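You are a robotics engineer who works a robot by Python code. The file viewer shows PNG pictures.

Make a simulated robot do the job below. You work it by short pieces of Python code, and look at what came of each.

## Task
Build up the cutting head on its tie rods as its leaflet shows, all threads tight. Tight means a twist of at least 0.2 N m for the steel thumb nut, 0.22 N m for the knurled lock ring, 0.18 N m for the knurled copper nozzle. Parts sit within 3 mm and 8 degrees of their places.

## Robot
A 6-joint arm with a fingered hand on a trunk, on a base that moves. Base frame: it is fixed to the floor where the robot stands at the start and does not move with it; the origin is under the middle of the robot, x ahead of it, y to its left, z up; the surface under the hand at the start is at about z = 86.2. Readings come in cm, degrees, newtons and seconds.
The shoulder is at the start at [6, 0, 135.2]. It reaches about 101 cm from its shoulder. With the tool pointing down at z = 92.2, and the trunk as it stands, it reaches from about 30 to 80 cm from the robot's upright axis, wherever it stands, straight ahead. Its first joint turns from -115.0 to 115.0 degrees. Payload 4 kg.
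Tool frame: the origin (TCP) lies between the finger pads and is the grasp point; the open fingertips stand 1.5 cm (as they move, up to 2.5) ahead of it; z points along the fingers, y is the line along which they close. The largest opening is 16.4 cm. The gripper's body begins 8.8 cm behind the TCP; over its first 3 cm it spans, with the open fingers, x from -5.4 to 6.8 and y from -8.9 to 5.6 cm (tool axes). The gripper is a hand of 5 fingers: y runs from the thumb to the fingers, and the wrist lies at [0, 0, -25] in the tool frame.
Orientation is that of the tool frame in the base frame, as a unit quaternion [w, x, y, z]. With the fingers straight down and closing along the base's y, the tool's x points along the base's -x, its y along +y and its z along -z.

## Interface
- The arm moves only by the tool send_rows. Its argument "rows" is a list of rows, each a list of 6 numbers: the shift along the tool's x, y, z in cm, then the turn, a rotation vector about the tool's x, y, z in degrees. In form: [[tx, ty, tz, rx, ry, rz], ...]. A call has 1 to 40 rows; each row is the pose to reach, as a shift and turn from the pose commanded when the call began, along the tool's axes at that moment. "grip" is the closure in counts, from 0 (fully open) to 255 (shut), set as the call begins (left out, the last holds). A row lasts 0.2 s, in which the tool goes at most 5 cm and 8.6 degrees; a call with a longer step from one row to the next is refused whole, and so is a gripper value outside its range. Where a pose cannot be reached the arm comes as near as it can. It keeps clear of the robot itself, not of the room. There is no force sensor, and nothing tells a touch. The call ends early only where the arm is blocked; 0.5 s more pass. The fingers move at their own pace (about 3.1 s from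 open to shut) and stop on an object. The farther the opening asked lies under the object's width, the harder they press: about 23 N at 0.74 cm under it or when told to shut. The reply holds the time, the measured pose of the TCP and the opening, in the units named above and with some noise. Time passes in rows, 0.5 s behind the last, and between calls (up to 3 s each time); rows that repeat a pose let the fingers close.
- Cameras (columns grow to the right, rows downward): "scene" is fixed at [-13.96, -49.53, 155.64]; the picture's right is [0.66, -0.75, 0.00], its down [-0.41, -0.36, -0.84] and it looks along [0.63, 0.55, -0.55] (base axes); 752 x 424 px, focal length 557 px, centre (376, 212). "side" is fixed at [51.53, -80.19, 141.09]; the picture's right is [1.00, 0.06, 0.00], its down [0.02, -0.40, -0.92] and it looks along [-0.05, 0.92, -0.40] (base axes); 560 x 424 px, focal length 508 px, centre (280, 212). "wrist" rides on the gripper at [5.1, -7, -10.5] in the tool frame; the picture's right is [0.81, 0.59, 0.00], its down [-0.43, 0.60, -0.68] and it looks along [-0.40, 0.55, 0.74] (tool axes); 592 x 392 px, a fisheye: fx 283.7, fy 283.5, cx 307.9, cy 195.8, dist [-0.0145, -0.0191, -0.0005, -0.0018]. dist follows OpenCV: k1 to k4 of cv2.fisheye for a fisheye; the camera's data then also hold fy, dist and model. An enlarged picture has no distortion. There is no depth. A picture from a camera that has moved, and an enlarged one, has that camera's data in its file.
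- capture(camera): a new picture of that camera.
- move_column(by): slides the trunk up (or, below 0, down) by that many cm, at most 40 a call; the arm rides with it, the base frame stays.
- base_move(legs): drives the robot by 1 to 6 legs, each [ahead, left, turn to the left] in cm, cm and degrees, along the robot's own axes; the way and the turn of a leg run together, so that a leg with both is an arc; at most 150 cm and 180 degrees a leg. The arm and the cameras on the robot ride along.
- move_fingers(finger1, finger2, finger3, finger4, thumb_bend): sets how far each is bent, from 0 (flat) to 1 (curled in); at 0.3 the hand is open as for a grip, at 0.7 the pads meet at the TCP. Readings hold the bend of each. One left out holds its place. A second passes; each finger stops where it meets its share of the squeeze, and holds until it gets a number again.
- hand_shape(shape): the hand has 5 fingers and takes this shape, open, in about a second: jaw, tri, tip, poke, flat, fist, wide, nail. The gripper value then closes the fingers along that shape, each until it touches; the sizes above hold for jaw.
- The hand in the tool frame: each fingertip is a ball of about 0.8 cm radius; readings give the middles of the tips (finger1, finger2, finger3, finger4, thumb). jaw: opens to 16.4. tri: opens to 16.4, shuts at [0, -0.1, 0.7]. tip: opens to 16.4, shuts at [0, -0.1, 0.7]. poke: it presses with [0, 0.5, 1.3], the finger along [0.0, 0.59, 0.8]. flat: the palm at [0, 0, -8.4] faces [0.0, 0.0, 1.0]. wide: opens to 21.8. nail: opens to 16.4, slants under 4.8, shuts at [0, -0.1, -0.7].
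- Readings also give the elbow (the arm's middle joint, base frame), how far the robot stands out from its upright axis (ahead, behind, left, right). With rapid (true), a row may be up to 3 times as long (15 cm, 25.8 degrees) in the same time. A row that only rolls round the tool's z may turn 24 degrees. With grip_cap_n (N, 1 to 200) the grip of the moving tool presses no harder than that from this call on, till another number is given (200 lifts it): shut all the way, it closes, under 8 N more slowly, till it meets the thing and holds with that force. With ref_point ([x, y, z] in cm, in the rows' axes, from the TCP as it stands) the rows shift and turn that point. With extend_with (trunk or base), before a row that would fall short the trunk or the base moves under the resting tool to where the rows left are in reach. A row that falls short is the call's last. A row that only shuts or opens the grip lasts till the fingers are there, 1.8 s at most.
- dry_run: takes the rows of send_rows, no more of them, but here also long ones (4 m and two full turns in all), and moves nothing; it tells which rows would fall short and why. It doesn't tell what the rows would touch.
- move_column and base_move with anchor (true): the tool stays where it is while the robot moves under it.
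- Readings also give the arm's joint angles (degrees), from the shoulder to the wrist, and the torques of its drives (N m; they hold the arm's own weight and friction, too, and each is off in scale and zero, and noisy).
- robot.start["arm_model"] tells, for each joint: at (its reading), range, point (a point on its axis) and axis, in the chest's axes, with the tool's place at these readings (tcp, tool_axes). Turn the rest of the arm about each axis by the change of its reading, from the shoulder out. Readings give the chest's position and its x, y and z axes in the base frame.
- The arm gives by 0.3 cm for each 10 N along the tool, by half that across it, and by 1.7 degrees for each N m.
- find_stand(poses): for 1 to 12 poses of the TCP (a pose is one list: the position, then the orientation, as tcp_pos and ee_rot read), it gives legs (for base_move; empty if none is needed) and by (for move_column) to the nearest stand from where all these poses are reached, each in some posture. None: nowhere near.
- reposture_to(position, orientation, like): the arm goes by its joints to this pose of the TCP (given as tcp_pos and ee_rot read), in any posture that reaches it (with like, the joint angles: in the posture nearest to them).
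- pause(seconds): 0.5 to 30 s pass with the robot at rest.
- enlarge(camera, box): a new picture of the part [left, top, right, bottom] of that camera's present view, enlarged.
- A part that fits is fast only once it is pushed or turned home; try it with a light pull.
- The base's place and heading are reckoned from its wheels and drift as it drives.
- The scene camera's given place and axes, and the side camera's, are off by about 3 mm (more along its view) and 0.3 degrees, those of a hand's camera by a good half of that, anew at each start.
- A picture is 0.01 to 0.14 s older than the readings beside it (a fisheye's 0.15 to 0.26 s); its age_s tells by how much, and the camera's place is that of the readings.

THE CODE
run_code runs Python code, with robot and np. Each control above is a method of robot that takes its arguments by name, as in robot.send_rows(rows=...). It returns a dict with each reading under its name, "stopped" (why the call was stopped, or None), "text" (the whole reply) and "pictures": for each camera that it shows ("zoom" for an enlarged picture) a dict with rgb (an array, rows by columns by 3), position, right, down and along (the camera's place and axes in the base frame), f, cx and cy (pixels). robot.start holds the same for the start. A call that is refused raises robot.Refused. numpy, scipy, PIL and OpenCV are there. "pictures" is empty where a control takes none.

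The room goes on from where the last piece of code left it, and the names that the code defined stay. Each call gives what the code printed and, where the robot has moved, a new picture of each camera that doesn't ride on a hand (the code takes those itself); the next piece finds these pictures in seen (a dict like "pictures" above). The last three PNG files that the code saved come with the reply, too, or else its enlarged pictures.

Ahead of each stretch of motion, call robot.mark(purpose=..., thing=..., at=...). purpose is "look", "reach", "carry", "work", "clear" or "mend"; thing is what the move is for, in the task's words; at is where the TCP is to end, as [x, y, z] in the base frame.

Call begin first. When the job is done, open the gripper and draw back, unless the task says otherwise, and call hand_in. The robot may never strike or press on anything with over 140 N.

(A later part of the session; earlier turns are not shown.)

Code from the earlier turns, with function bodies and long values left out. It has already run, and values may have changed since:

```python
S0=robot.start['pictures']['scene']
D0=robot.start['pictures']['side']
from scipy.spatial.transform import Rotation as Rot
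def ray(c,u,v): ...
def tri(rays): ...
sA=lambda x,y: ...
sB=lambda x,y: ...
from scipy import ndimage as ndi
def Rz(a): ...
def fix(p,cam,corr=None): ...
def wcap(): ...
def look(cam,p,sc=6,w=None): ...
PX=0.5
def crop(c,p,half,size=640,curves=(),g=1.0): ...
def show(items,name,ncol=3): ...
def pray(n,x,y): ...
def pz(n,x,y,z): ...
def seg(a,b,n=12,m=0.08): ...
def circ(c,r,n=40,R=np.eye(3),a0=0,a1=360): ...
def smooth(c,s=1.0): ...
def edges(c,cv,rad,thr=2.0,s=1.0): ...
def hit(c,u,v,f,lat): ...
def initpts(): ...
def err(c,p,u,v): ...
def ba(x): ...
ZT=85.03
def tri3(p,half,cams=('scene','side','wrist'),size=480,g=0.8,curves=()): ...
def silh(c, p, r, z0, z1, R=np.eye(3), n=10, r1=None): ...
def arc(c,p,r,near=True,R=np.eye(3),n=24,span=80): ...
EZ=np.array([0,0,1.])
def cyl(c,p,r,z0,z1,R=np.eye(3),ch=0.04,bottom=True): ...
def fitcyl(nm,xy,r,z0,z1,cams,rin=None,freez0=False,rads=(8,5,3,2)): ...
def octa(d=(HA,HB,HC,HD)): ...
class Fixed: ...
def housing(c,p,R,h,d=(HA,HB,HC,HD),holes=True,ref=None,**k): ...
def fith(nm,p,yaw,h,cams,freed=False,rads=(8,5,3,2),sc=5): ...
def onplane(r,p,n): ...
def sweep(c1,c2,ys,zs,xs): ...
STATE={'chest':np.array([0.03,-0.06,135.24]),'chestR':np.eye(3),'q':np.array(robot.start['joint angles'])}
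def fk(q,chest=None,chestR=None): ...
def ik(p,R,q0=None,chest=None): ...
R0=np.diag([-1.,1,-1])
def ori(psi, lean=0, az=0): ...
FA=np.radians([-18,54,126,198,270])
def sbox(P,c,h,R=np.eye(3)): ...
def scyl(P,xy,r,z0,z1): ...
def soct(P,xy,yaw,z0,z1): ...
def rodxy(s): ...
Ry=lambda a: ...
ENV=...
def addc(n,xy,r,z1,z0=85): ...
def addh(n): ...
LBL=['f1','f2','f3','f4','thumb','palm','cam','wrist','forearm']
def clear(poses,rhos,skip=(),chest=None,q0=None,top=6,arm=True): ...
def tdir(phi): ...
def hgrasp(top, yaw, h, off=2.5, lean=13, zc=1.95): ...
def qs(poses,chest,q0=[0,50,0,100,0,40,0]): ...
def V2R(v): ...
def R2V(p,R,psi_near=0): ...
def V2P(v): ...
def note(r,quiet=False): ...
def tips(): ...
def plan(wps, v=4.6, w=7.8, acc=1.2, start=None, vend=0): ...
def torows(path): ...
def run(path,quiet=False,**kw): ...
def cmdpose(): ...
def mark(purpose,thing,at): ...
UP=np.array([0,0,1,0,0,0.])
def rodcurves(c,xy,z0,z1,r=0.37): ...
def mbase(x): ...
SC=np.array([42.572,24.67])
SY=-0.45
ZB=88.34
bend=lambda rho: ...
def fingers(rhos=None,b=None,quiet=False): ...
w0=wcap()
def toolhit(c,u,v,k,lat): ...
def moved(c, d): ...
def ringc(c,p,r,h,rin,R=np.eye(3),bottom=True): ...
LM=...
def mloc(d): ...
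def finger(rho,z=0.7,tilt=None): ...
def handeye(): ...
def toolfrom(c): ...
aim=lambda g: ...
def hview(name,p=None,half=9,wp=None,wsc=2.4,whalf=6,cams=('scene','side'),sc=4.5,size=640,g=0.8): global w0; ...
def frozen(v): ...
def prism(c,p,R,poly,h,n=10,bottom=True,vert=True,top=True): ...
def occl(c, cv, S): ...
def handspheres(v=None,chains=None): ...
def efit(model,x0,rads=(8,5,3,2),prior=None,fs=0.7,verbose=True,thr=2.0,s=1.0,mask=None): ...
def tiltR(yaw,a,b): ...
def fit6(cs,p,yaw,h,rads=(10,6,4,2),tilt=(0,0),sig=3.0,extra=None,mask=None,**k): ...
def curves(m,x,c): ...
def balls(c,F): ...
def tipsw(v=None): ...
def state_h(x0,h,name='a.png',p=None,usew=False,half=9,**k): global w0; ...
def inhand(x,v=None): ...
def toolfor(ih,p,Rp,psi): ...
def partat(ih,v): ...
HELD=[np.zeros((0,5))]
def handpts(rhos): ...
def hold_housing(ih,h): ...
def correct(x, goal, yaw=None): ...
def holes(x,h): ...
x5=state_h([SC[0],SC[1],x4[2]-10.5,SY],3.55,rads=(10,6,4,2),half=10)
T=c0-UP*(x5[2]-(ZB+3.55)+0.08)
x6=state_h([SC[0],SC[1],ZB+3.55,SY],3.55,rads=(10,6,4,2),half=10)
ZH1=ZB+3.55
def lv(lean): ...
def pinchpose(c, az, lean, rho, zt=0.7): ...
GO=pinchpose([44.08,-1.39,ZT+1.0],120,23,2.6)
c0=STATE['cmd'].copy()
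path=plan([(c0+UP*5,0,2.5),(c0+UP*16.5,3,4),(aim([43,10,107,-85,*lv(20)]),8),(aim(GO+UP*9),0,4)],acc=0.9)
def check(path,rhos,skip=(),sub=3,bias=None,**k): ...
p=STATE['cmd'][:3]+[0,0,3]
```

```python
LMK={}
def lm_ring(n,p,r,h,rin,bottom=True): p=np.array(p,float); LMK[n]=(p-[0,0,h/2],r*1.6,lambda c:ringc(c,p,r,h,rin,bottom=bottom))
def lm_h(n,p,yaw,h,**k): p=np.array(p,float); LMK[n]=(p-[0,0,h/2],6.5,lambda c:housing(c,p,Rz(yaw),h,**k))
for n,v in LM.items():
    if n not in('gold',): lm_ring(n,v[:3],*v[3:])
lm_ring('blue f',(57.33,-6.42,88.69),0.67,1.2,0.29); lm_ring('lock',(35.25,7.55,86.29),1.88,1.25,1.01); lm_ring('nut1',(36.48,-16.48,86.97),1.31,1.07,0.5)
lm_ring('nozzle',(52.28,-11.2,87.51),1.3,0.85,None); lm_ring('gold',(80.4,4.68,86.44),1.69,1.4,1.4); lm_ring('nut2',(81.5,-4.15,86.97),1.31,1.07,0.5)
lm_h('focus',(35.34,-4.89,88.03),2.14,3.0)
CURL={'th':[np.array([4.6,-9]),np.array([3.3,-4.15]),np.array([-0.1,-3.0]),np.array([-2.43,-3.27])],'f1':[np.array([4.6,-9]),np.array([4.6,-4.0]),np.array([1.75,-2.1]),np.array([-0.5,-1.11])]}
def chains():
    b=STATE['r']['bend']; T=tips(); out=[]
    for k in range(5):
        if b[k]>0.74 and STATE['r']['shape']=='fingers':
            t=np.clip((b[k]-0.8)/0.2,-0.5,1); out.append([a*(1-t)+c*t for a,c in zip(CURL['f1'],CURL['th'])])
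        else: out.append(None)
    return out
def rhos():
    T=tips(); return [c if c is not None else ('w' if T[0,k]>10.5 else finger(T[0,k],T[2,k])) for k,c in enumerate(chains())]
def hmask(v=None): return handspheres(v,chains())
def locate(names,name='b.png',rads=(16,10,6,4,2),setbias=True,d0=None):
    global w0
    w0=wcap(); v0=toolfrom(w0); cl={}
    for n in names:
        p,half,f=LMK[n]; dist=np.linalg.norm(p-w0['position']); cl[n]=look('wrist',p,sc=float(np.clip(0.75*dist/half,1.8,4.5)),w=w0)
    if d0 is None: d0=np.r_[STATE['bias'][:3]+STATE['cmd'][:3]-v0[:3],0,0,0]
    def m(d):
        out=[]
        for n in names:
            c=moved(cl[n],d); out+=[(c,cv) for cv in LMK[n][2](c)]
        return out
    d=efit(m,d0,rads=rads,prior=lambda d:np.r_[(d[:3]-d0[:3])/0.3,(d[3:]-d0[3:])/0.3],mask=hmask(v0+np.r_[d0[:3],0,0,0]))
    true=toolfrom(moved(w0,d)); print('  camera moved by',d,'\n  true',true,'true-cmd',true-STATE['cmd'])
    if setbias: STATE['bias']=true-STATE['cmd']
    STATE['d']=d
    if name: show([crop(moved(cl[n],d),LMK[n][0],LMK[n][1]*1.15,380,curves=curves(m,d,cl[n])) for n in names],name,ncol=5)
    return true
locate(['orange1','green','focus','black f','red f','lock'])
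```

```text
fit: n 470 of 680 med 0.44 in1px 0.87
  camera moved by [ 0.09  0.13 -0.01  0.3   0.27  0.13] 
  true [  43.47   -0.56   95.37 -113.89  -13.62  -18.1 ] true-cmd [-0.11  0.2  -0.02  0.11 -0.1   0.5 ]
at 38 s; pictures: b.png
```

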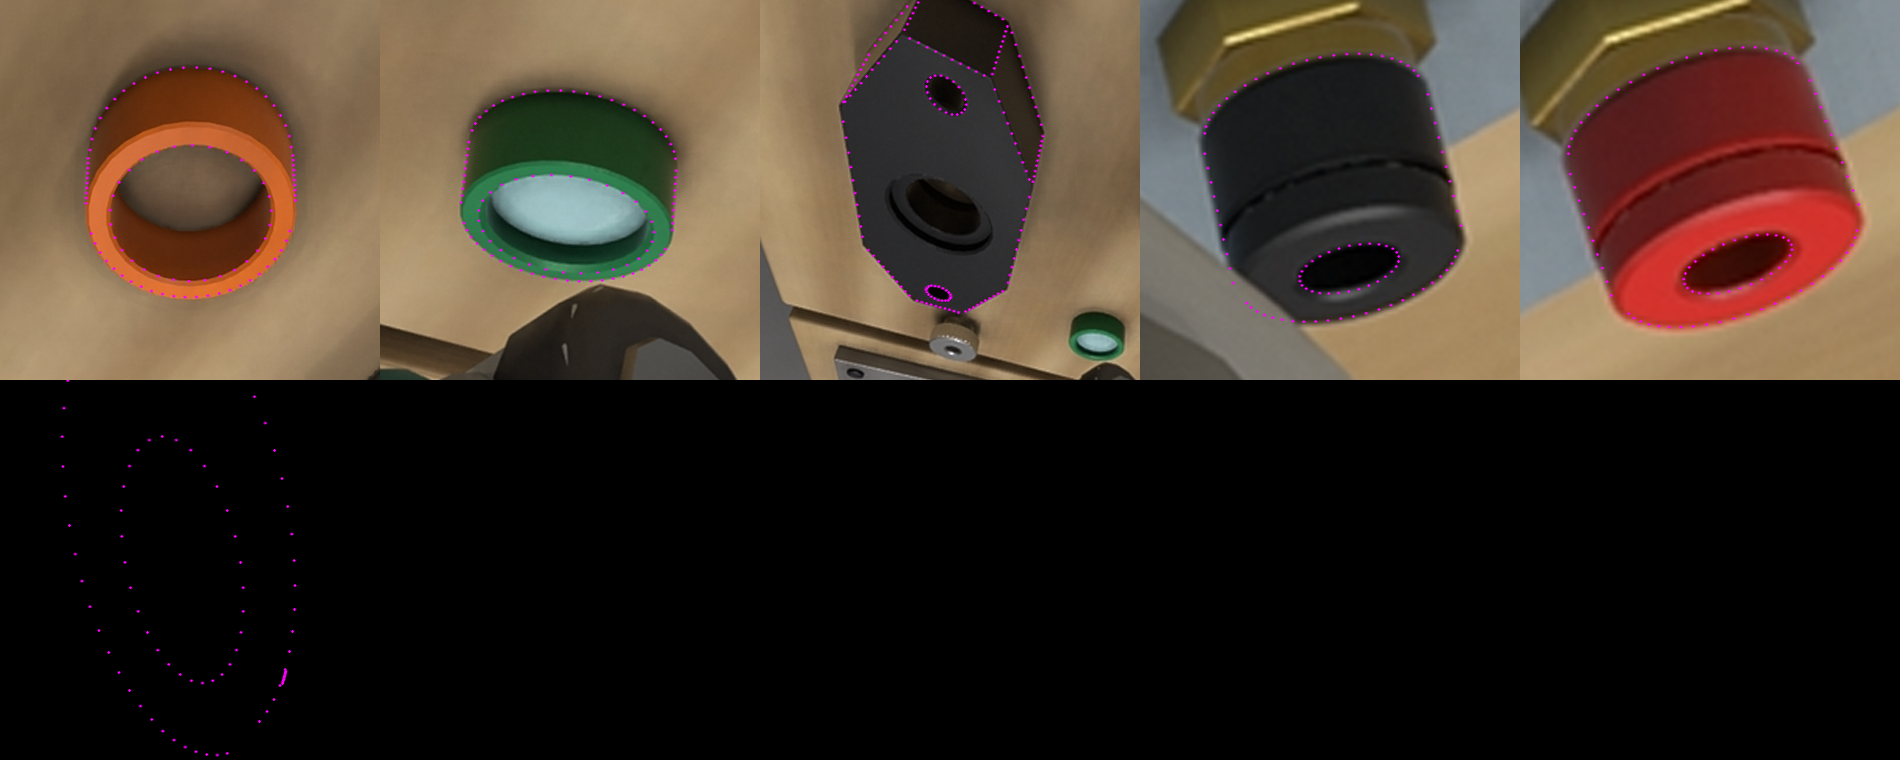

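```python
STATE['bias']=np.array([0.0,0.1,0.0,0,0,0.2])
GO=pinchpose([44.08,-1.39,ZT+1.05],120,23,2.55)
path=plan([(aim(GO+UP*2),1,2.0),(aim(GO),0,0.7)],acc=0.6)
check(path,rhos())
run(path); print(tips())
F=tipsw(STATE['meas']+[0.02,0.06,0.05,0,0,0]); print(F-[44.08,-1.39,ZT])
def view(name,p,half=4,cams=('scene','side','wrist'),F=None,cv=None,wsc=3,size=640,g=0.8,ncol=3):
    global w0
    w0=wcap(); p=np.asarray(p,float); cs=[look(k,p,sc=6 if k!='wrist' else wsc,w=w0) for k in cams]
    show([crop(c,p,half,size,g=g,curves=(balls(c,F) if F is not None else [])+(cv(c) if cv else [])) for c in cs],name,ncol); return cs
cs=view('a.png',[44.08,-1.39,86.3],4.5,F=F[[1,3]],cv=LMK['orange1'][2])
```

```text
rows 9 | every row is in reach
 clear: [(0.18, 'table', 'f2', 27), (0.44, 'orange1', 'f1', 27), (0.82, 'focus', 'f4', 27), (0.89, 'holder', 'f2', 27), (4.45, 'green', 'f3', 27), (4.69, 'manifold', 'cam', 27)]
 q end [-13.  35.   0. 136. -85.  22. 121.] min [-13.  18.   0. 136. -85.  22.  89.] max [-13.  35.   0. 140. -57.  26. 121.] ik err 0.00
t 40.8 stopped None | meas [  43.53   -0.49   86.34 -114.08  -13.55  -18.99] off [-0.05  0.13 -0.08 -0.08 -0.03 -0.18] | w 1.81 bend [0.91, 0.57, 0.38, 0.57, 1.0]
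   q [-13.6, 35.2, 0.0, 136.2, -86.3, 22.2, 122.3] tq [0.09, -17.14, 0.33, -1.33, 0.06, 0.34, 0.01]
[[   1.76    3.48    7.37    3.46    2.95]
 [ 161.46   52.24  125.72 -160.78   90.19]
 [  -2.98    0.53    0.71    0.72   -4.61]]
[[-1.36  0.32  4.66]
 [ 2.91  1.67  1.27]
 [ 3.01 -5.13  3.62]
 [-2.8  -1.74  1.08]
 [ 1.14  1.49  6.55]]
at 41 s; pictures: scene, side, a.png
```

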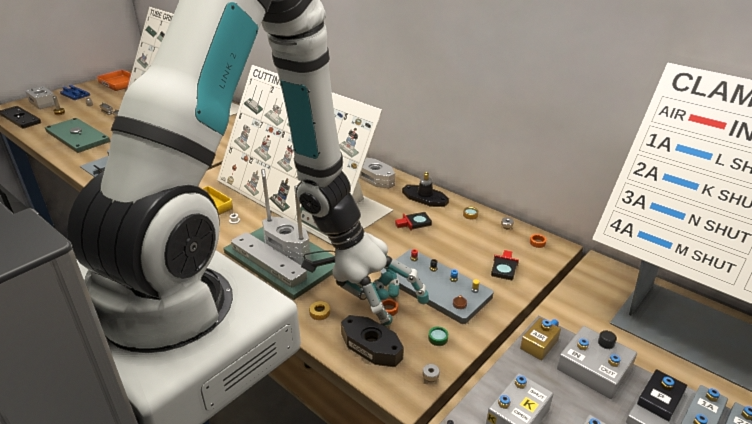

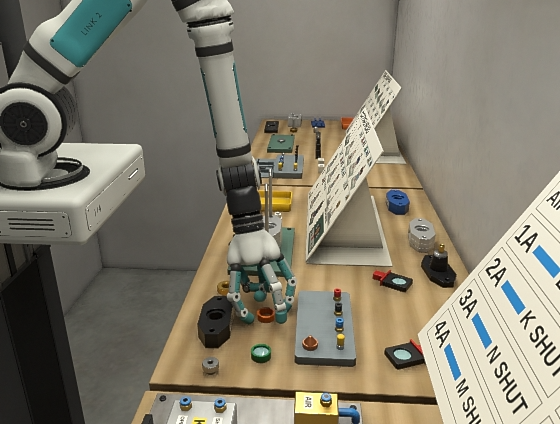

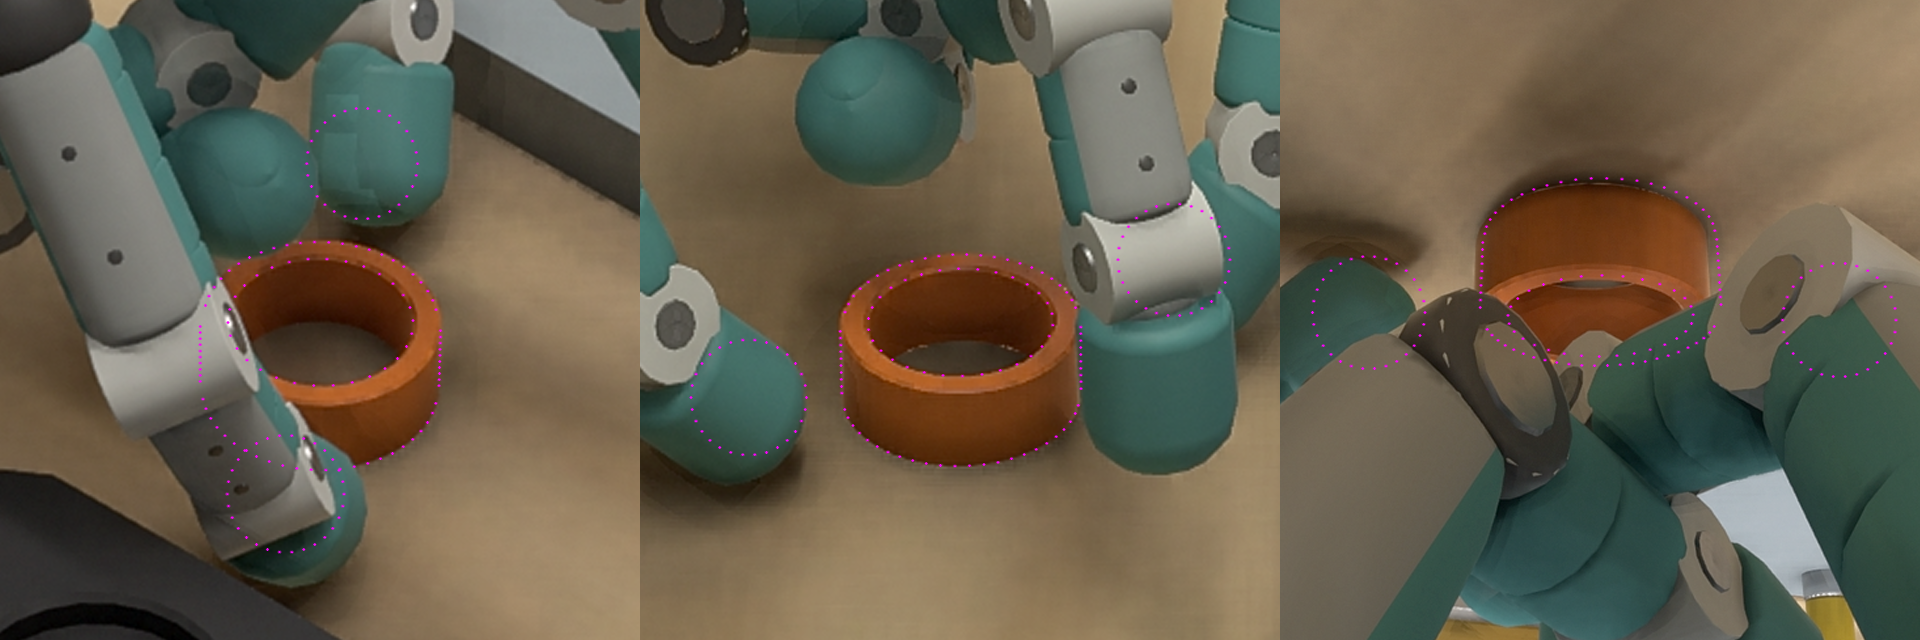

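```python
fingers([None,1.6,None,1.6,None])
F=tipsw(STATE['meas']+[0.02,0.06,0.05,0,0,0]); print(F-[44.08,-1.39,ZT])
cs=view('a.png',[44.08,-1.39,86.3],4.5,F=F[[1,3]],cv=LMK['orange1'][2])
```

```text
t 42.0 stopped None | meas [  43.49   -0.56   86.55 -114.18  -14.14  -18.88] off [-0.09  0.06  0.13 -0.18 -0.63 -0.07] | w 1.8 bend [0.92, 0.64, 0.38, 0.59, 1.0]
   q [-13.9, 34.9, 0.0, 136.1, -84.4, 22.7, 120.6] tq [-0.82, -14.38, 0.19, -1.67, 0.18, -0.54, 0.03]
[[   1.78    1.89    7.37    2.76    2.95]
 [ 162.68   51.25  125.72 -161.63   90.19]
 [  -3.07    0.75    0.71    1.05   -4.61]]
[[-1.44  0.3   4.96]
 [ 1.38  1.14  1.07]
 [ 2.96 -5.19  3.87]
 [-2.27 -1.45  0.96]
 [ 1.13  1.46  6.74]]
at 42 s; pictures: scene, side, a.png
```

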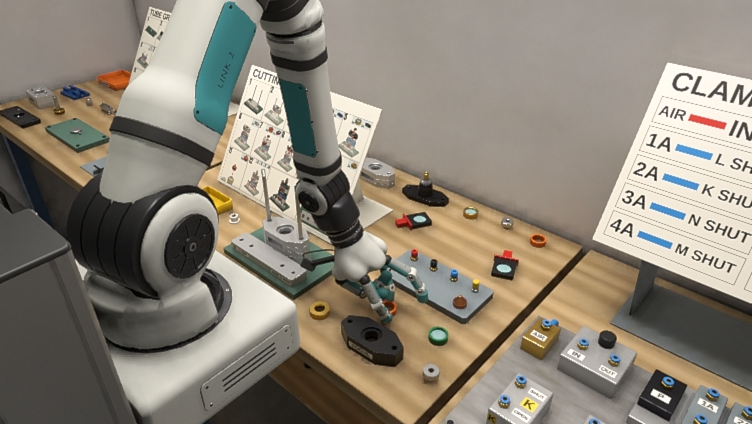

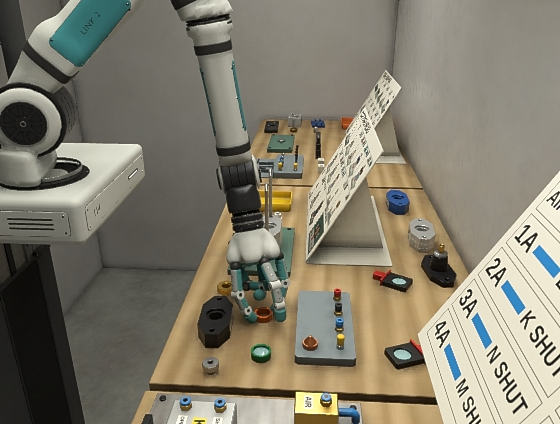

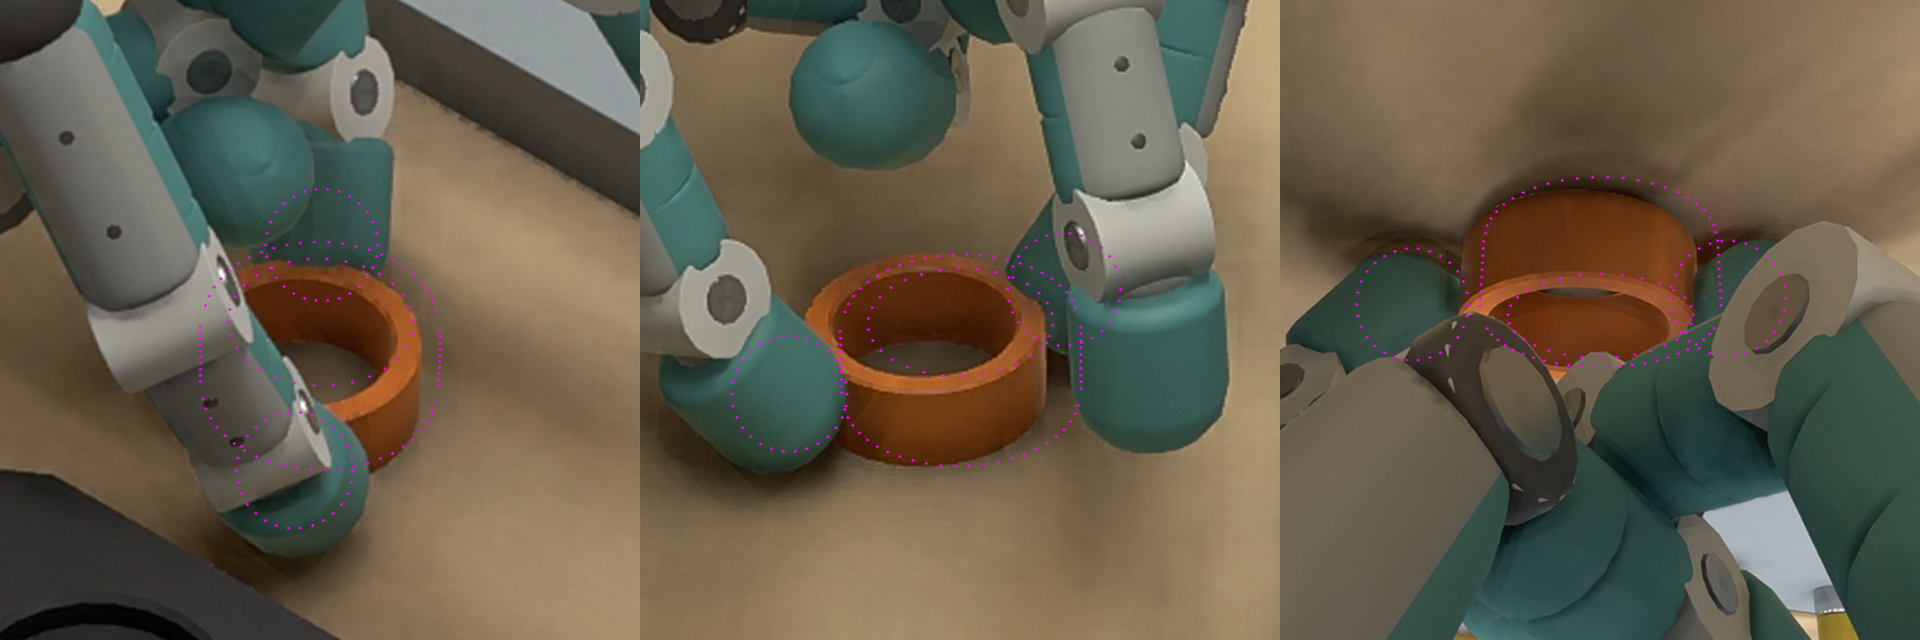

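```python
def fitring(cs,p,r,h,rin,tilt=(0,0),rads=(12,8,4,2),sig=5,wfree=0.08,mask=True,extra=None,prior=None,curvef=None):
    # p: centre of the top face. The wrist camera may be off by a little on its own.
    def m(x):
        R=tiltR(0,x[3],x[4]); out=[]
        for c in cs:
            if c['cam']=='wrist': c=moved(c,np.r_[x[5:8],0,0,0])
            out+=[(c,cv) for cv in (curvef(c,x[:3],R) if curvef else ringc(c,x[:3],r,h,rin,R))+(extra(c) if extra else [])]
        return out
    d0=STATE.get('dw',np.zeros(3))
    x=efit(m,np.r_[p,tilt,d0],rads=rads,prior=lambda x:np.r_[x[3:5]/sig,(x[5:8]-d0)/wfree,(x[:3]-p)/(prior or 1.0)],mask=hmask() if mask else None)
    return x,m
def showfit(x,m,cs,p,half,name='a.png',size=640,g=0.8):
    M=m(x); its=[]
    for c in cs:
        cc=[k for k,_ in M if k['raw'] is c['raw']][0]; its.append(crop(cc,p,half,size,curves=curves(m,x,c),g=g))
    show(its,name)
def cams(p,which=('scene','side','wrist'),wsc=3,sc=6):
    global w0
    w0=wcap(); return [look(k,p,sc=sc if k!='wrist' else wsc,w=w0) for k in which]
c0=STATE['cmd'].copy(); mark('carry','orange ring',[41.7,24.7,93.5])
del ENV['orange1'], LMK['orange1']
run(plan([(c0+UP*6,0,2)],acc=0.7)); print(tips())
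p=np.array([43.63,-1.55,86.28+5.85]); cs=cams(p); STATE['dw']=np.array([0.05,0.1,0])
xr,m=fitring(cs,p,1.69,1.24,1.3); print(xr); showfit(xr,m,cs,p,4)
print(tipsw(STATE['meas'])[[1,3]]-xr[:3])
```

```text
t 43.8 stopped None | meas [  43.63   -0.67   92.45 -114.08  -13.64  -18.92] off [ 0.05 -0.05  0.03 -0.08 -0.13 -0.12] | w 1.94 bend [0.91, 0.68, 0.38, 0.58, 1.0]
   q [-13.4, 23.8, 0.0, 139.0, -66.8, 24.2, 100.9] tq [-0.86, -15.6, 0.06, -2.61, -0.01, 0.37, 0.04]
[[   1.78    1.52    7.37    2.89    3.  ]
 [ 160.95   22.5   125.72 -148.02   90.57]
 [  -2.88    0.34    0.71    1.22   -4.66]]
  fit: n 55 of 294 med 0.50 in1px 0.69
[43.46 -1.27 92.12  3.86  4.39  0.12  0.04  0.05]
[[ 1.35  1.5  -0.12]
 [-1.99 -1.41 -0.71]]
at 44 s; pictures: scene, side, a.png
```

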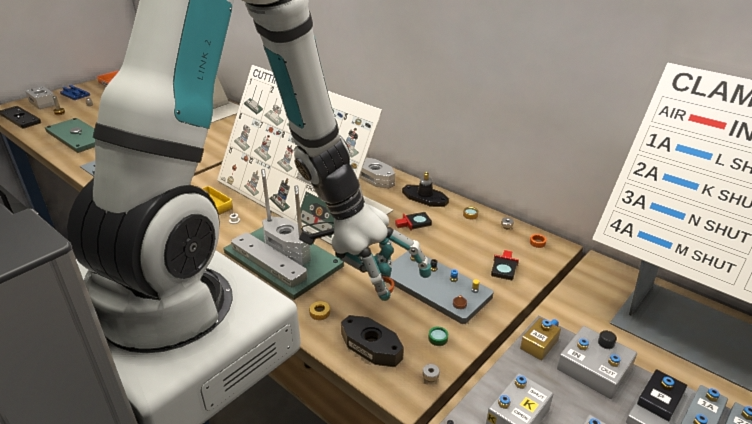

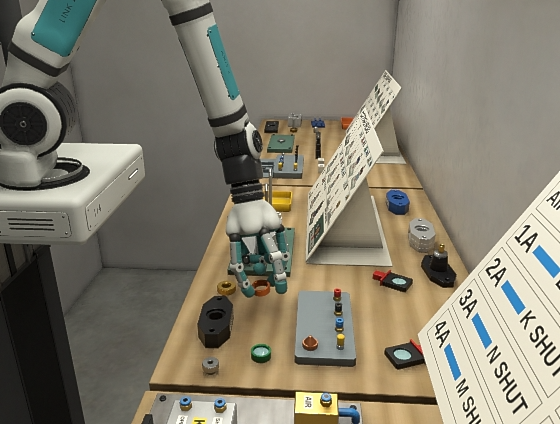

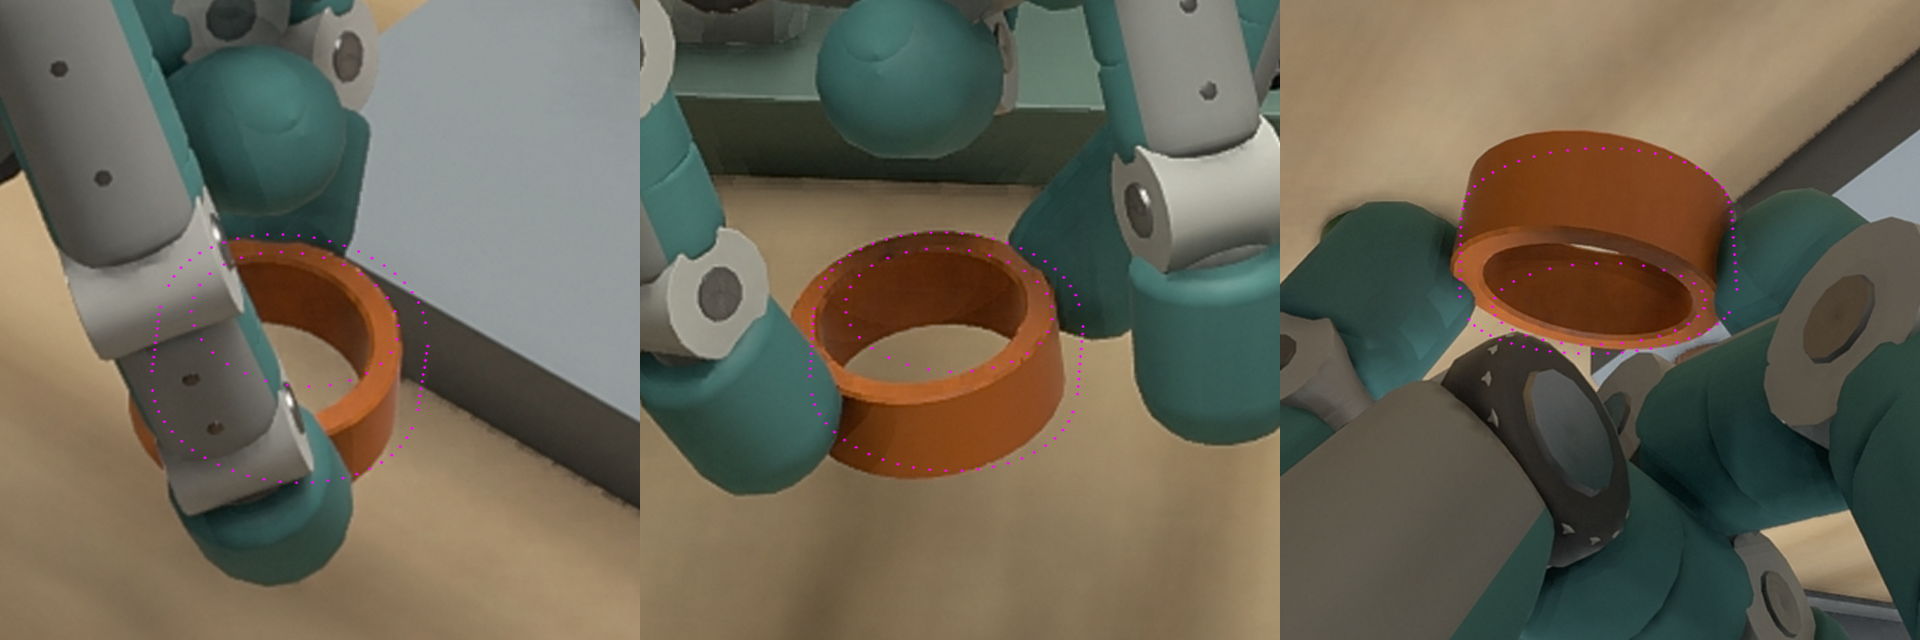

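```python
def teal(c,q):
    im=smooth(c,1.0); v=np.stack([ndi.map_coordinates(im[...,k],[q[:,1]-PX,q[:,0]-PX],order=1,mode='nearest') for k in range(3)],-1)
    return (v[:,1]>v[:,0]*1.18)&(v[:,2]>v[:,0]*1.15)&(v[:,2]<v[:,1]*1.15)
_edges=edges
NOTEAL=[True]
def edges(c,cv,rad,thr=2.0,s=1.0):
    t,n,ok=_edges(c,cv,rad,thr,s)
    if NOTEAL[0]: ok=ok&~teal(c,t+3*n)&~teal(c,t-3*n)
    return t,n,ok
def hmask(v=None,k=0.8):
    S=handspheres(v,chains()); S[:,3]*=k; return S
p=tri([pray('a',925,320),pray('a',1588,288)]); print(p); p=p[0]
xr,m=fitring(cs,p,1.69,1.24,1.3,tilt=(6,-6),sig=20,rads=(14,10,6,4,2)); print(xr); showfit(xr,m,cs,p,4)
print((tipsw(STATE['meas'])[[1,3]]-xr[:3])@tiltR(0,*xr[3:5]))
```

```text
(array([43.21, -1.21, 91.93]), [0.059546432516779026, 0.05954643251677336])
  fit: n 183 of 294 med 0.40 in1px 0.86
[43.09 -1.14 91.93  7.41 -5.54 -0.07  0.16 -0.01]
[[ 1.71  1.35 -0.27]
 [-1.66 -1.59 -0.16]]
at 44 s; pictures: a.png
```

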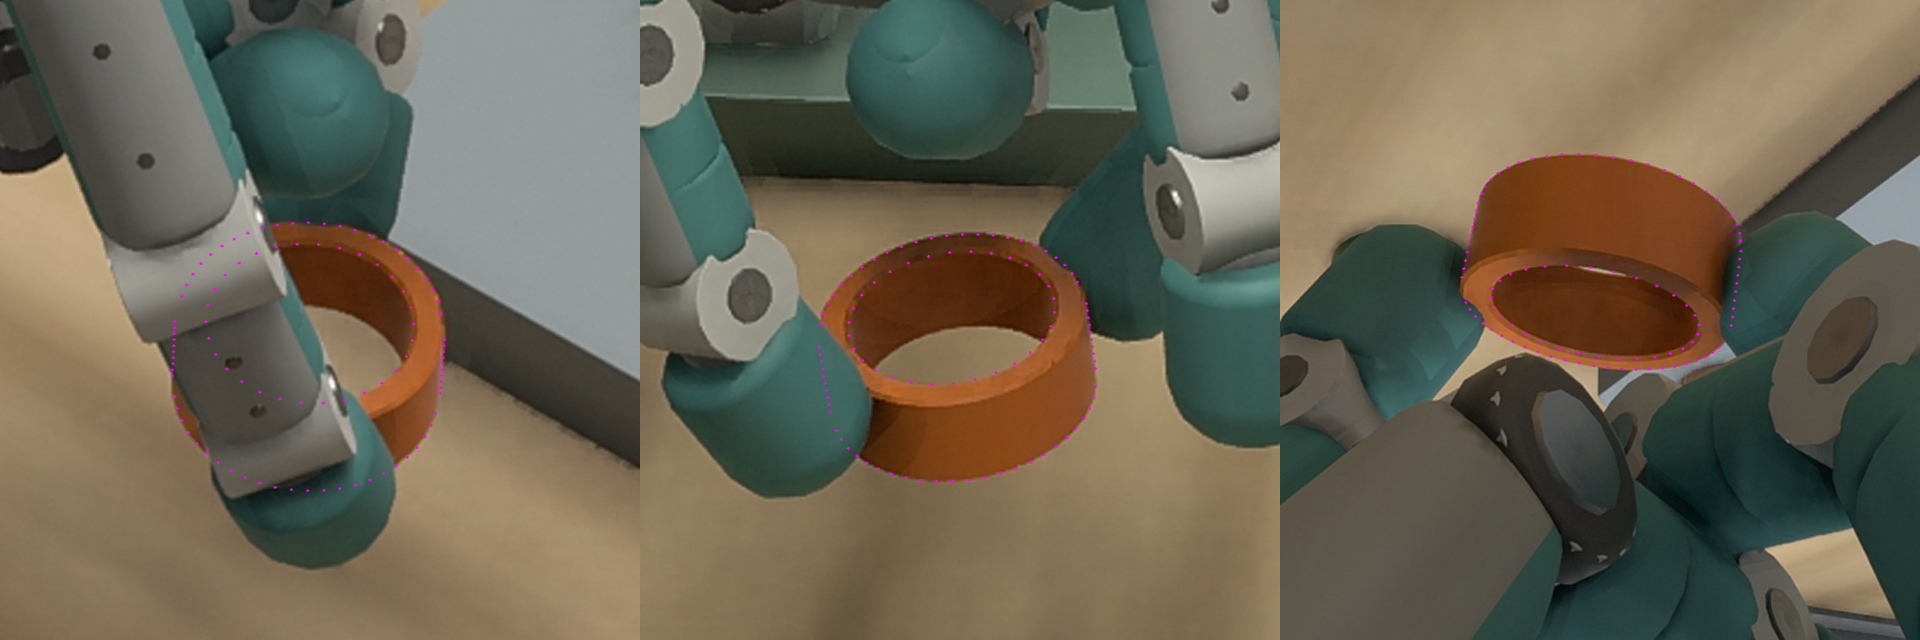

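```python
TRUE=STATE['meas']+[0.0,0.05,0.03,0,0,0]
IH=inhand(np.r_[xr[:3],0,xr[3:5]],TRUE); print(IH[0],IH[1][:,2])
def toolround(ih,p,psi):
    # tool pose that sets a round part upright with its reference point at p, at hand turn psi
    z=R0@ih[1][:,2]; ax=np.cross(z,EZ); s=np.linalg.norm(ax); rv=np.degrees(ax/max(s,1e-12)*np.arctan2(s,z[2])); v=np.r_[0,0,0,psi,rv[1],-rv[0]]
    v[:3]=np.array(p,float)-V2R(v)@ih[0]; return v
for psi in (-80,-70,-60,-50,-40,-30):
    v=toolround(IH,[SC[0],SC[1],ZH1+1.24-0.2],psi); print(v,np.hypot(*v[4:]),psi+np.degrees(np.arctan2(v[5],v[4]))); clear([V2P(v+UP*d) for d in np.arange(0,13,0.5)],rhos(),top=4,arm=False)
```

```text
[-0.55 -0.47  0.58] [-0.38  0.28 -0.88]
[ 42.76  25.47  93.36 -80.   -22.82 -16.56] 28.193687054171885 -224.03320294248272
 clear: [(-0.26, 'rod2', 'palm', 0), (0.37, 'stack', 'f2', 0), (0.87, 'rod1', 'f4', 17), (4.69, 'manifold', 'f4', 0)]
[ 42.61  25.49  93.36 -70.   -22.82 -16.56] 28.193687054171885 -214.03320294248272
 clear: [(-0.19, 'rod2', 'f2', 16), (0.37, 'stack', 'f2', 0), (0.61, 'rod1', 'f4', 16), (4.9, 'manifold', 'f4', 0)]
[ 42.47  25.49  93.36 -60.   -22.82 -16.56] 28.193687054171885 -204.03320294248272
 clear: [(-1.03, 'rod2', 'f2', 16), (0.15, 'rod1', 'f4', 0), (0.37, 'stack', 'f2', 0), (5.0, 'manifold', 'f2', 0)]
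[ 42.33  25.46  93.36 -50.   -22.82 -16.56] 28.193687054171885 -194.03320294248272
 clear: [(-0.86, 'rod2', 'f2', 0), (-0.27, 'rod1', 'f4', 0), (0.37, 'stack', 'f2', 0), (4.78, 'manifold', 'f2', 0)]
[ 42.2   25.4   93.36 -40.   -22.82 -16.56] 28.193687054171885 -184.03320294248272
 clear: [(-0.34, 'rod1', 'f4', 0), (-0.07, 'rod2', 'f2', 17), (0.37, 'stack', 'f2', 0), (4.58, 'manifold', 'f2', 0)]
[ 42.08  25.33  93.36 -30.   -22.82 -16.56] 28.193687054171885 -174.03320294248272
 clear: [(-0.17, 'rod1', 'f4', 9), (0.37, 'stack', 'f2', 0), (0.62, 'rod2', 'palm', 0), (4.41, 'manifold', 'f2', 0)]
at 44 s; pictures: none, as the robot has not moved
```

```python
def fingerchains():
    # 3D chains of the five fingers in the tool frame, from the fingertip readings
    F=np.array(STATE['r']['fingertips']); C=chains(); out=[]
    for k in range(5):
        e=np.array([np.cos(FA[k]),np.sin(FA[k]),0]); n=np.array([-e[1],e[0],0]); rho,lat,z=F[k]@e,F[k]@n,F[k][2]
        if C[k] is not None: ch=finger(rho,z,-40-np.clip((0.7-z)*14,0,75))
        elif rho>10.3: ch=finger(rho,z,25)
        elif STATE['r']['shape']=='nail': ch=finger(rho,z,NAILT(rho))
        else: ch=finger(rho,z)
        out.append([e*q[0]+EZ*q[1]+n*lat*(q[1]+9)/(z+9 if C[k] is None else 9.7) for q in ch])
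    return out
NAILT=lambda r:-50
def ideal(rh):
    out=[]
    for k,r in enumerate(rh):
        e=np.array([np.cos(FA[k]),np.sin(FA[k]),0])
        ch=finger(11.7,-1.2,25) if isinstance(r,str) and r=='w' else (finger(-2.3,-3.6,-100) if isinstance(r,str) else finger(r))
        out.append([e*q[0]+EZ*q[1] for q in ch])
    return out
PALM=['box']
def handpts(rh):
    CH=rh if isinstance(rh[0],list) and len(rh[0][0])==3 else ideal(rh); S=[]
    for k,ch in enumerate(CH):
        for j,rad in enumerate((1.1,1.0,0.95)):
            for t in np.linspace(0,1,7): S.append(np.r_[ch[j]*(1-t)+ch[j+1]*t,rad if not(j==2 and t>0.6) else 0.8,k])
    if PALM[0]=='box': O=np.vstack([seg(a,b,16,0) for a,b in (((-5.4,-5.6),(5.4,-5.6)),((5.4,-5.6),(5.4,5.6)),((5.4,5.6),(-5.4,5.6)),((-5.4,5.6),(-5.4,-5.6)))])
    else: O=circ([0,0,0],5.55,60)[:,:2]
    for z in (-8.6,-9.5,-10.5,-11.5,-12.5,-13.5): S+=[[x,y,z,0,5] for x,y in O]
    for s in (0.9,0.8,0.7,0.55,0.4): S+=[[x*s,y*s,-8.6,0,5] for x,y in O]
    S+=[[5.3,-7.3,-10.9,1.9,6],[3.5,-4.8,-11.5,1,6]]+[[0,0,z,3.8,7] for z in (-15,-17)]+[[0,0,z,4.5,7] for z in (-20,-23)]+[[0,0,-25,5.8,7]]
    return np.vstack([np.array(S),HELD[0]])
rhos=fingerchains
def handspheres(v=None,ch=None):
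    p,R=V2P(STATE['cmd']+STATE['bias'] if v is None else v); out=[]
    for ch in fingerchains():
        for j,rad in enumerate((1.25,1.15,1.15)):
            for t in np.linspace(0,1,8): out.append(np.r_[p+R@(ch[j]*(1-t)+ch[j+1]*t),rad if not(j==2 and t>0.8) else 1.0])
    out+=[np.r_[p+R@[3.3*np.cos(a),3.3*np.sin(a),-11],2.6] for a in np.radians(np.arange(0,360,36))]+[np.r_[p+R@[0,0,z],4] for z in (-14,-17,-20,-24)]
    return np.array(out)
def minclear(vs,H,names):
    best=(99,)
    for v in vs:
        p,R=V2P(v); P=H[:,:3]@R.T+p
        for n in names:
            d=ENV[n](P)-H[:,3]; j=d.argmin()
            if d[j]<best[0]: best=(round(float(d[j]),2),n,LBL[int(H[j,4])])
    return best
Ft=np.array(STATE['r']['fingertips']); pax=(Ft[1]-Ft[3])/np.linalg.norm(Ft[1]-Ft[3])
for palm in ('box','round'):
    PALM[0]=palm; H=handpts(rhos())
    for extra in (-8,0,8):
        ih=(IH[0],Rot.from_rotvec(pax*np.radians(extra)).as_matrix()@IH[1]); out=[]
        for psi in range(-230,120,5):
            v=toolround(ih,[SC[0],SC[1],ZH1+1.24-0.2],psi); out.append((minclear([v+UP*d for d in np.arange(0,13,1.0)],H,['rod1','rod2','leaflet']),psi,round(np.hypot(*v[4:]))))
        print(palm,extra,sorted(out,reverse=True)[:5])
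```

```text
box -8 [((0.09, 'rod2', 'f1'), -85, 21), ((0.09, 'rod1', 'f1'), 95, 21), ((0.04, 'rod2', 'palm'), -80, 21), ((0.04, 'rod1', 'palm'), 100, 21), ((-0.02, 'rod2', 'f4'), -220, 21)]
box 0 [((-0.03, 'rod2', 'palm'), -85, 28), ((-0.03, 'rod1', 'palm'), 95, 28), ((-0.1, 'rod2', 'thumb'), -130, 28), ((-0.1, 'rod1', 'thumb'), 50, 28), ((-0.17, 'rod2', 'wrist'), -125, 28)]
box 8 [((0.03, 'rod2', 'f2'), -50, 35), ((-0.04, 'rod2', 'palm'), -90, 35), ((-0.04, 'rod1', 'palm'), 90, 35), ((-0.11, 'rod2', 'thumb'), -130, 35), ((-0.11, 'rod1', 'thumb'), 50, 35)]
round -8 [((0.18, 'rod2', 'f3'), -20, 21), ((0.18, 'rod1', 'f3'), -200, 21), ((-0.03, 'rod2', 'wrist'), -125, 21), ((-0.03, 'rod1', 'wrist'), 55, 21), ((-0.04, 'rod2', 'f3'), -15, 21)]
round 0 [((0.01, 'rod2', 'palm'), -85, 28), ((0.01, 'rod1', 'palm'), 95, 28), ((-0.1, 'rod2', 'thumb'), -130, 28), ((-0.1, 'rod1', 'thumb'), 50, 28), ((-0.17, 'rod2', 'wrist'), -125, 28)]
round 8 [((0.03, 'rod2', 'f2'), -50, 35), ((-0.02, 'rod2', 'palm'), -90, 35), ((-0.02, 'rod1', 'palm'), 90, 35), ((-0.11, 'rod2', 'thumb'), -130, 35), ((-0.11, 'rod1', 'thumb'), 50, 35)]
at 44 s; pictures: none, as the robot has not moved
```

```python
PALM[0]='box'; H=handpts(rhos())
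for extra in (14,20,26,32,38):
    ih=(IH[0],Rot.from_rotvec(pax*np.radians(extra)).as_matrix()@IH[1]); out=[]
    for psi in range(-70,-25,2):
        v=toolround(ih,[SC[0],SC[1],ZH1+1.24-0.2],psi); out.append((minclear([v+UP*d for d in (0,1,2)],H,['rod1','rod2']),psi,round(np.hypot(*v[4:]))))
    b=sorted(out,reverse=True)[0]; v=toolround(ih,[SC[0],SC[1],ZH1+1.24-0.2],b[1]); print(extra,b,v)
    clear([V2P(v)],rhos(),q0=[-42,27,0,133,-100,30,100],top=5)
```

```text
14 ((0.22, 'rod1', 'f4'), -50, 41) [ 42.21  25.42  93.33 -50.   -28.69 -29.41]
 clear: [(0.01, 'stack', 'f2', 0), (0.22, 'rod1', 'f4', 0), (0.3, 'rod2', 'f2', 0), (4.11, 'manifold', 'f2', 0), (5.55, 'plate', 'f2', 0)]
 q end [ -53.   30.    0.  138. -109.   36.  118.] min [ -53.   30.    0.  138. -109.   36.  118.] max [ -53.   30.    0.  138. -109.   36.  118.] ik err 0.00
20 ((0.34, 'rod1', 'f4'), -52, 47) [ 42.19  25.42  93.31 -52.   -31.07 -34.98]
 clear: [(0.03, 'stack', 'f2', 0), (0.34, 'rod1', 'f4', 0), (0.4, 'rod2', 'f2', 0), (4.15, 'manifold', 'f2', 0), (5.57, 'plate', 'f2', 0)]
 q end [ -56.   33.    0.  139. -113.   43.  128.] min [ -56.   33.    0.  139. -113.   43.  128.] max [ -56.   33.    0.  139. -113.   43.  128.] ik err 0.00
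26 ((0.44, 'rod1', 'f4'), -54, 53) [ 42.16  25.42  93.29 -54.   -33.36 -40.6 ]
 clear: [(0.04, 'stack', 'f2', 0), (0.44, 'rod1', 'f4', 0), (0.48, 'rod2', 'f2', 0), (3.74, 'manifold', 'f1', 0), (5.58, 'plate', 'f2', 0)]
 q end [ -58.   36.    0.  139. -115.   50.  135.] min [ -58.   36.    0.  139. -115.   50.  135.] max [ -58.   36.    0.  139. -115.   50.  135.] ik err 0.00
32 ((0.52, 'rod1', 'f4'), -56, 58) [ 42.14  25.42  93.26 -56.   -35.55 -46.26]
 clear: [(0.06, 'stack', 'f2', 0), (0.52, 'rod1', 'f4', 0), (0.55, 'rod2', 'f2', 0), (3.25, 'manifold', 'f1', 0), (4.36, 'table', 'cam', 0)]
 q end [ -61.   40.    0.  139. -115.   58.  141.] min [ -61.   40.    0.  139. -115.   58.  141.] max [ -61.   40.    0.  139. -115.   58.  141.] ik err 0.00
38 ((0.59, 'rod2', 'f2'), -58, 64) [ 42.13  25.43  93.23 -58.   -37.64 -51.97]
 clear: [(0.08, 'stack', 'f2', 0), (0.59, 'rod2', 'f2', 0), (0.63, 'rod1', 'f4', 0), (2.76, 'manifold', 'f1', 0), (2.92, 'table', 'cam', 0)]
 q end [ -63.   45.    0.  137. -114.   65.  146.] min [ -63.   45.    0.  137. -114.   65.  146.] max [ -63.   45.    0.  137. -114.   65.  146.] ik err 0.00
at 44 s; pictures: none, as the robot has not moved
```

```python
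Sc=fix(S0,'scene'); Dc=fix(D0,'side')
its=[crop(look(k,[52,3,86.6]),[52,3,86.6],5,640) for k in ('scene','side')]; show(its,'a.png')
print(tri([ray(Sc,*sA(605,602)),ray(Dc,*sB(593,611))]),tri([ray(Sc,*sA(1167,709)),ray(Dc,*sB(880,938))]),tri([ray(Sc,*sA(1030,839)),ray(Dc,*sB(586,935))]))
ZP=86.63
RP=np.array([51.6,2.3]); v=toolround(IH,[RP[0],RP[1],ZP+1.24],-66); print(v)
STATE['bias']=np.array([0.0,0.08,0.02,0,0,0])
path=plan([(aim(v+UP*3.5),2.5,3),(aim(v+UP*0.05),0,0.8)],acc=0.7)
check(path,rhos())
G2=pinchpose([RP[0]+0.5,RP[1]-0.3,ZP+1.05],150,48,2.55); print(G2)
clear([V2P(G2)],[rhos()[0]]+ideal([0,3.4,7.4,3.4,0])[1:4]+[rhos()[4]],top=7)
```

```text
(array([50.03,  5.63, 86.67]), [0.23733561784514964, 0.23733561784514515]) (array([ 59.63, -13.75,  86.55]), [0.17458679018651205, 0.17458679018652745]) (array([ 50.21, -13.94,  86.6 ]), [0.033508849693011204, 0.033508849693009136])
[ 51.58   3.12  88.3  -66.   -22.82 -16.56]
 rows 15 | every row is in reach
 clear: [(0.22, 'holder', 'f2', 45), (1.67, 'redf', 'f3', 45), (1.83, 'table', 'f2', 45), (2.85, 'blackf', 'f3', 45), (3.96, 'focus', 'f4', 0), (5.98, 'lock', 'cam', 45)]
 q end [ -14.   35.    0.  132. -112.   21.  100.] min [ -15.   24.    0.  132. -112.   20.   87.] max [-14.  35.   0. 139. -67.  24. 101.] ik err 0.00
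[ 51.19   2.52  87.56 -84.   -28.21 -38.83]
 clear: [(0.43, 'holder', 'f2', 0), (1.07, 'lock', 'cam', 0), (1.21, 'table', 'cam', 0), (2.24, 'redf', 'f2', 0), (2.5, 'plate', 'cam', 0), (3.27, 'blackf', 'f3', 0), (3.61, 'manifold', 'cam', 0)]
 q end [ -22.   44.    0.  136. -128.   48.  144.] min [ -22.   44.    0.  136. -128.   48.  144.] max [ -22.   44.    0.  136. -128.   48.  144.] ik err 0.00
at 44 s; pictures: scene, side, a.png
```

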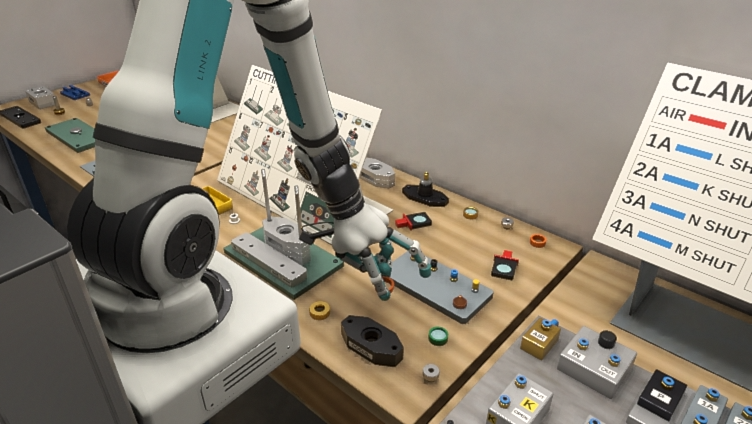

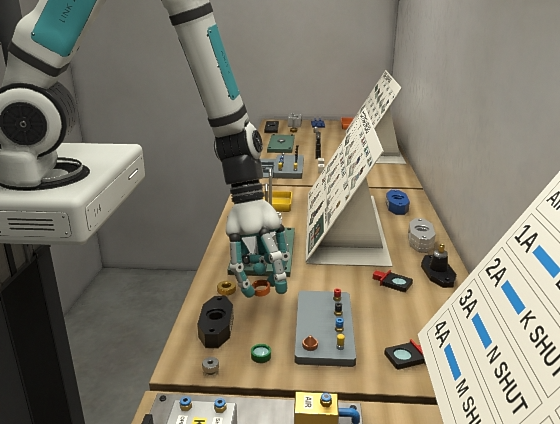

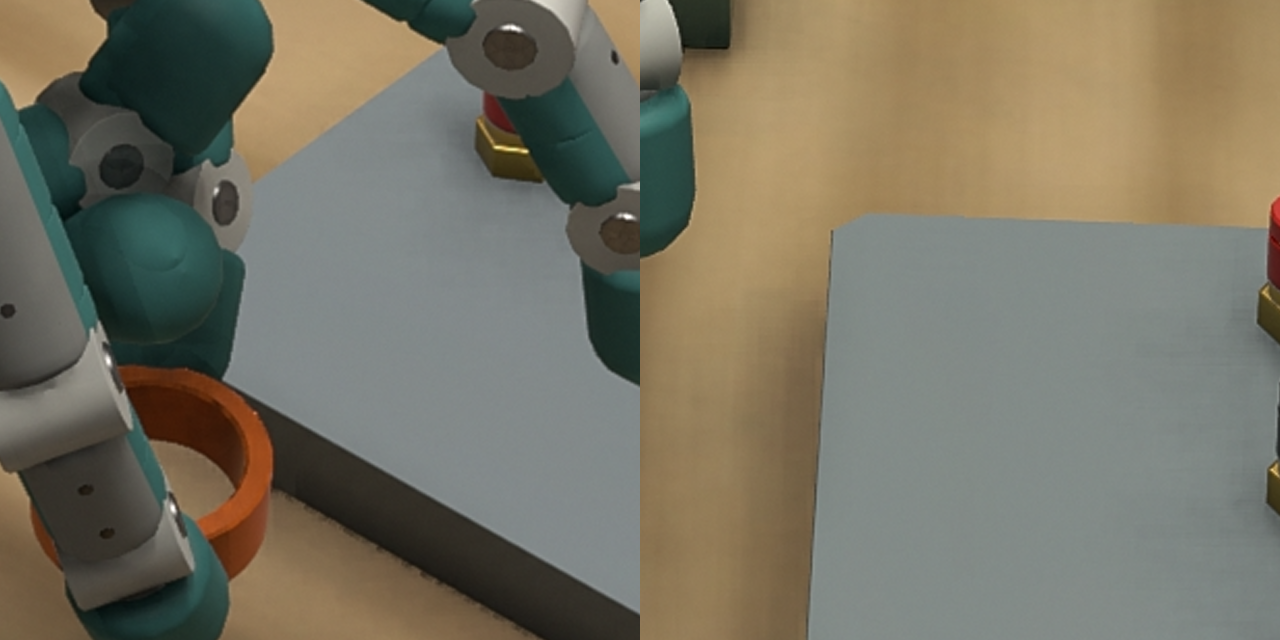

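```python
ENV['holder']=lambda P:sbox(P,np.array([54.85,-4.25,85.8]),np.array([4.8,10.15,0.82])); ZP=86.62
RP=np.array([52.2,2.6]); v=toolround(IH,[RP[0],RP[1],ZP+1.24],-66)
path=plan([(aim(v+UP*3.5),2.5,3),(aim(v),0,1.0)],acc=0.7)
mark('mend','orange ring',v)
run(path); print(tips())
fingers([None,3.4,None,3.4,None])
p=np.array([RP[0]+0.3,RP[1]-0.2,ZP+1.24]); cs=cams(p)
xr,m=fitring(cs,p,1.69,1.24,1.3,rads=(18,12,8,4,2)); print(xr); showfit(xr,m,cs,p,4.5)
```

```text
t 47.3 stopped None | meas [ 52.32   3.41  88.28 -65.84 -22.89 -16.61] off [ 0.14  0.07  0.01  0.16 -0.07 -0.06] | w 1.95 bend [0.91, 0.69, 0.38, 0.58, 1.0]
   q [-14.4, 35.3, 0.0, 130.8, -109.8, 20.5, 97.7] tq [-0.32, -17.62, 0.13, -2.08, 0.03, 0.3, -0.11]
[[   1.78    1.52    7.37    2.89    3.  ]
 [ 160.95   22.5   125.72 -148.02   90.57]
 [  -2.88    0.34    0.71    1.22   -4.66]]
t 48.5 stopped None | meas [ 52.32   3.41  88.25 -65.84 -22.89 -16.61] off [ 0.14  0.07 -0.02  0.16 -0.07 -0.06] | w 1.84 bend [0.92, 0.58, 0.38, 0.55, 1.0]
   q [-14.4, 35.3, 0.0, 130.8, -109.8, 20.5, 97.7] tq [-0.7, -18.06, 0.41, -2.24, 0.01, 0.5, -0.02]
[[   1.8     3.41    7.37    3.79    3.07]
 [ 161.57   53.    125.72 -161.04   90.  ]
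 [  -3.11    0.63    0.71    0.87   -4.52]]
  fit: n 240 of 294 med 0.41 in1px 0.88
[52.4   2.82 87.86 -0.08 -0.36 -0.04  0.25 -0.12]
at 48 s; pictures: scene, side, a.png
```

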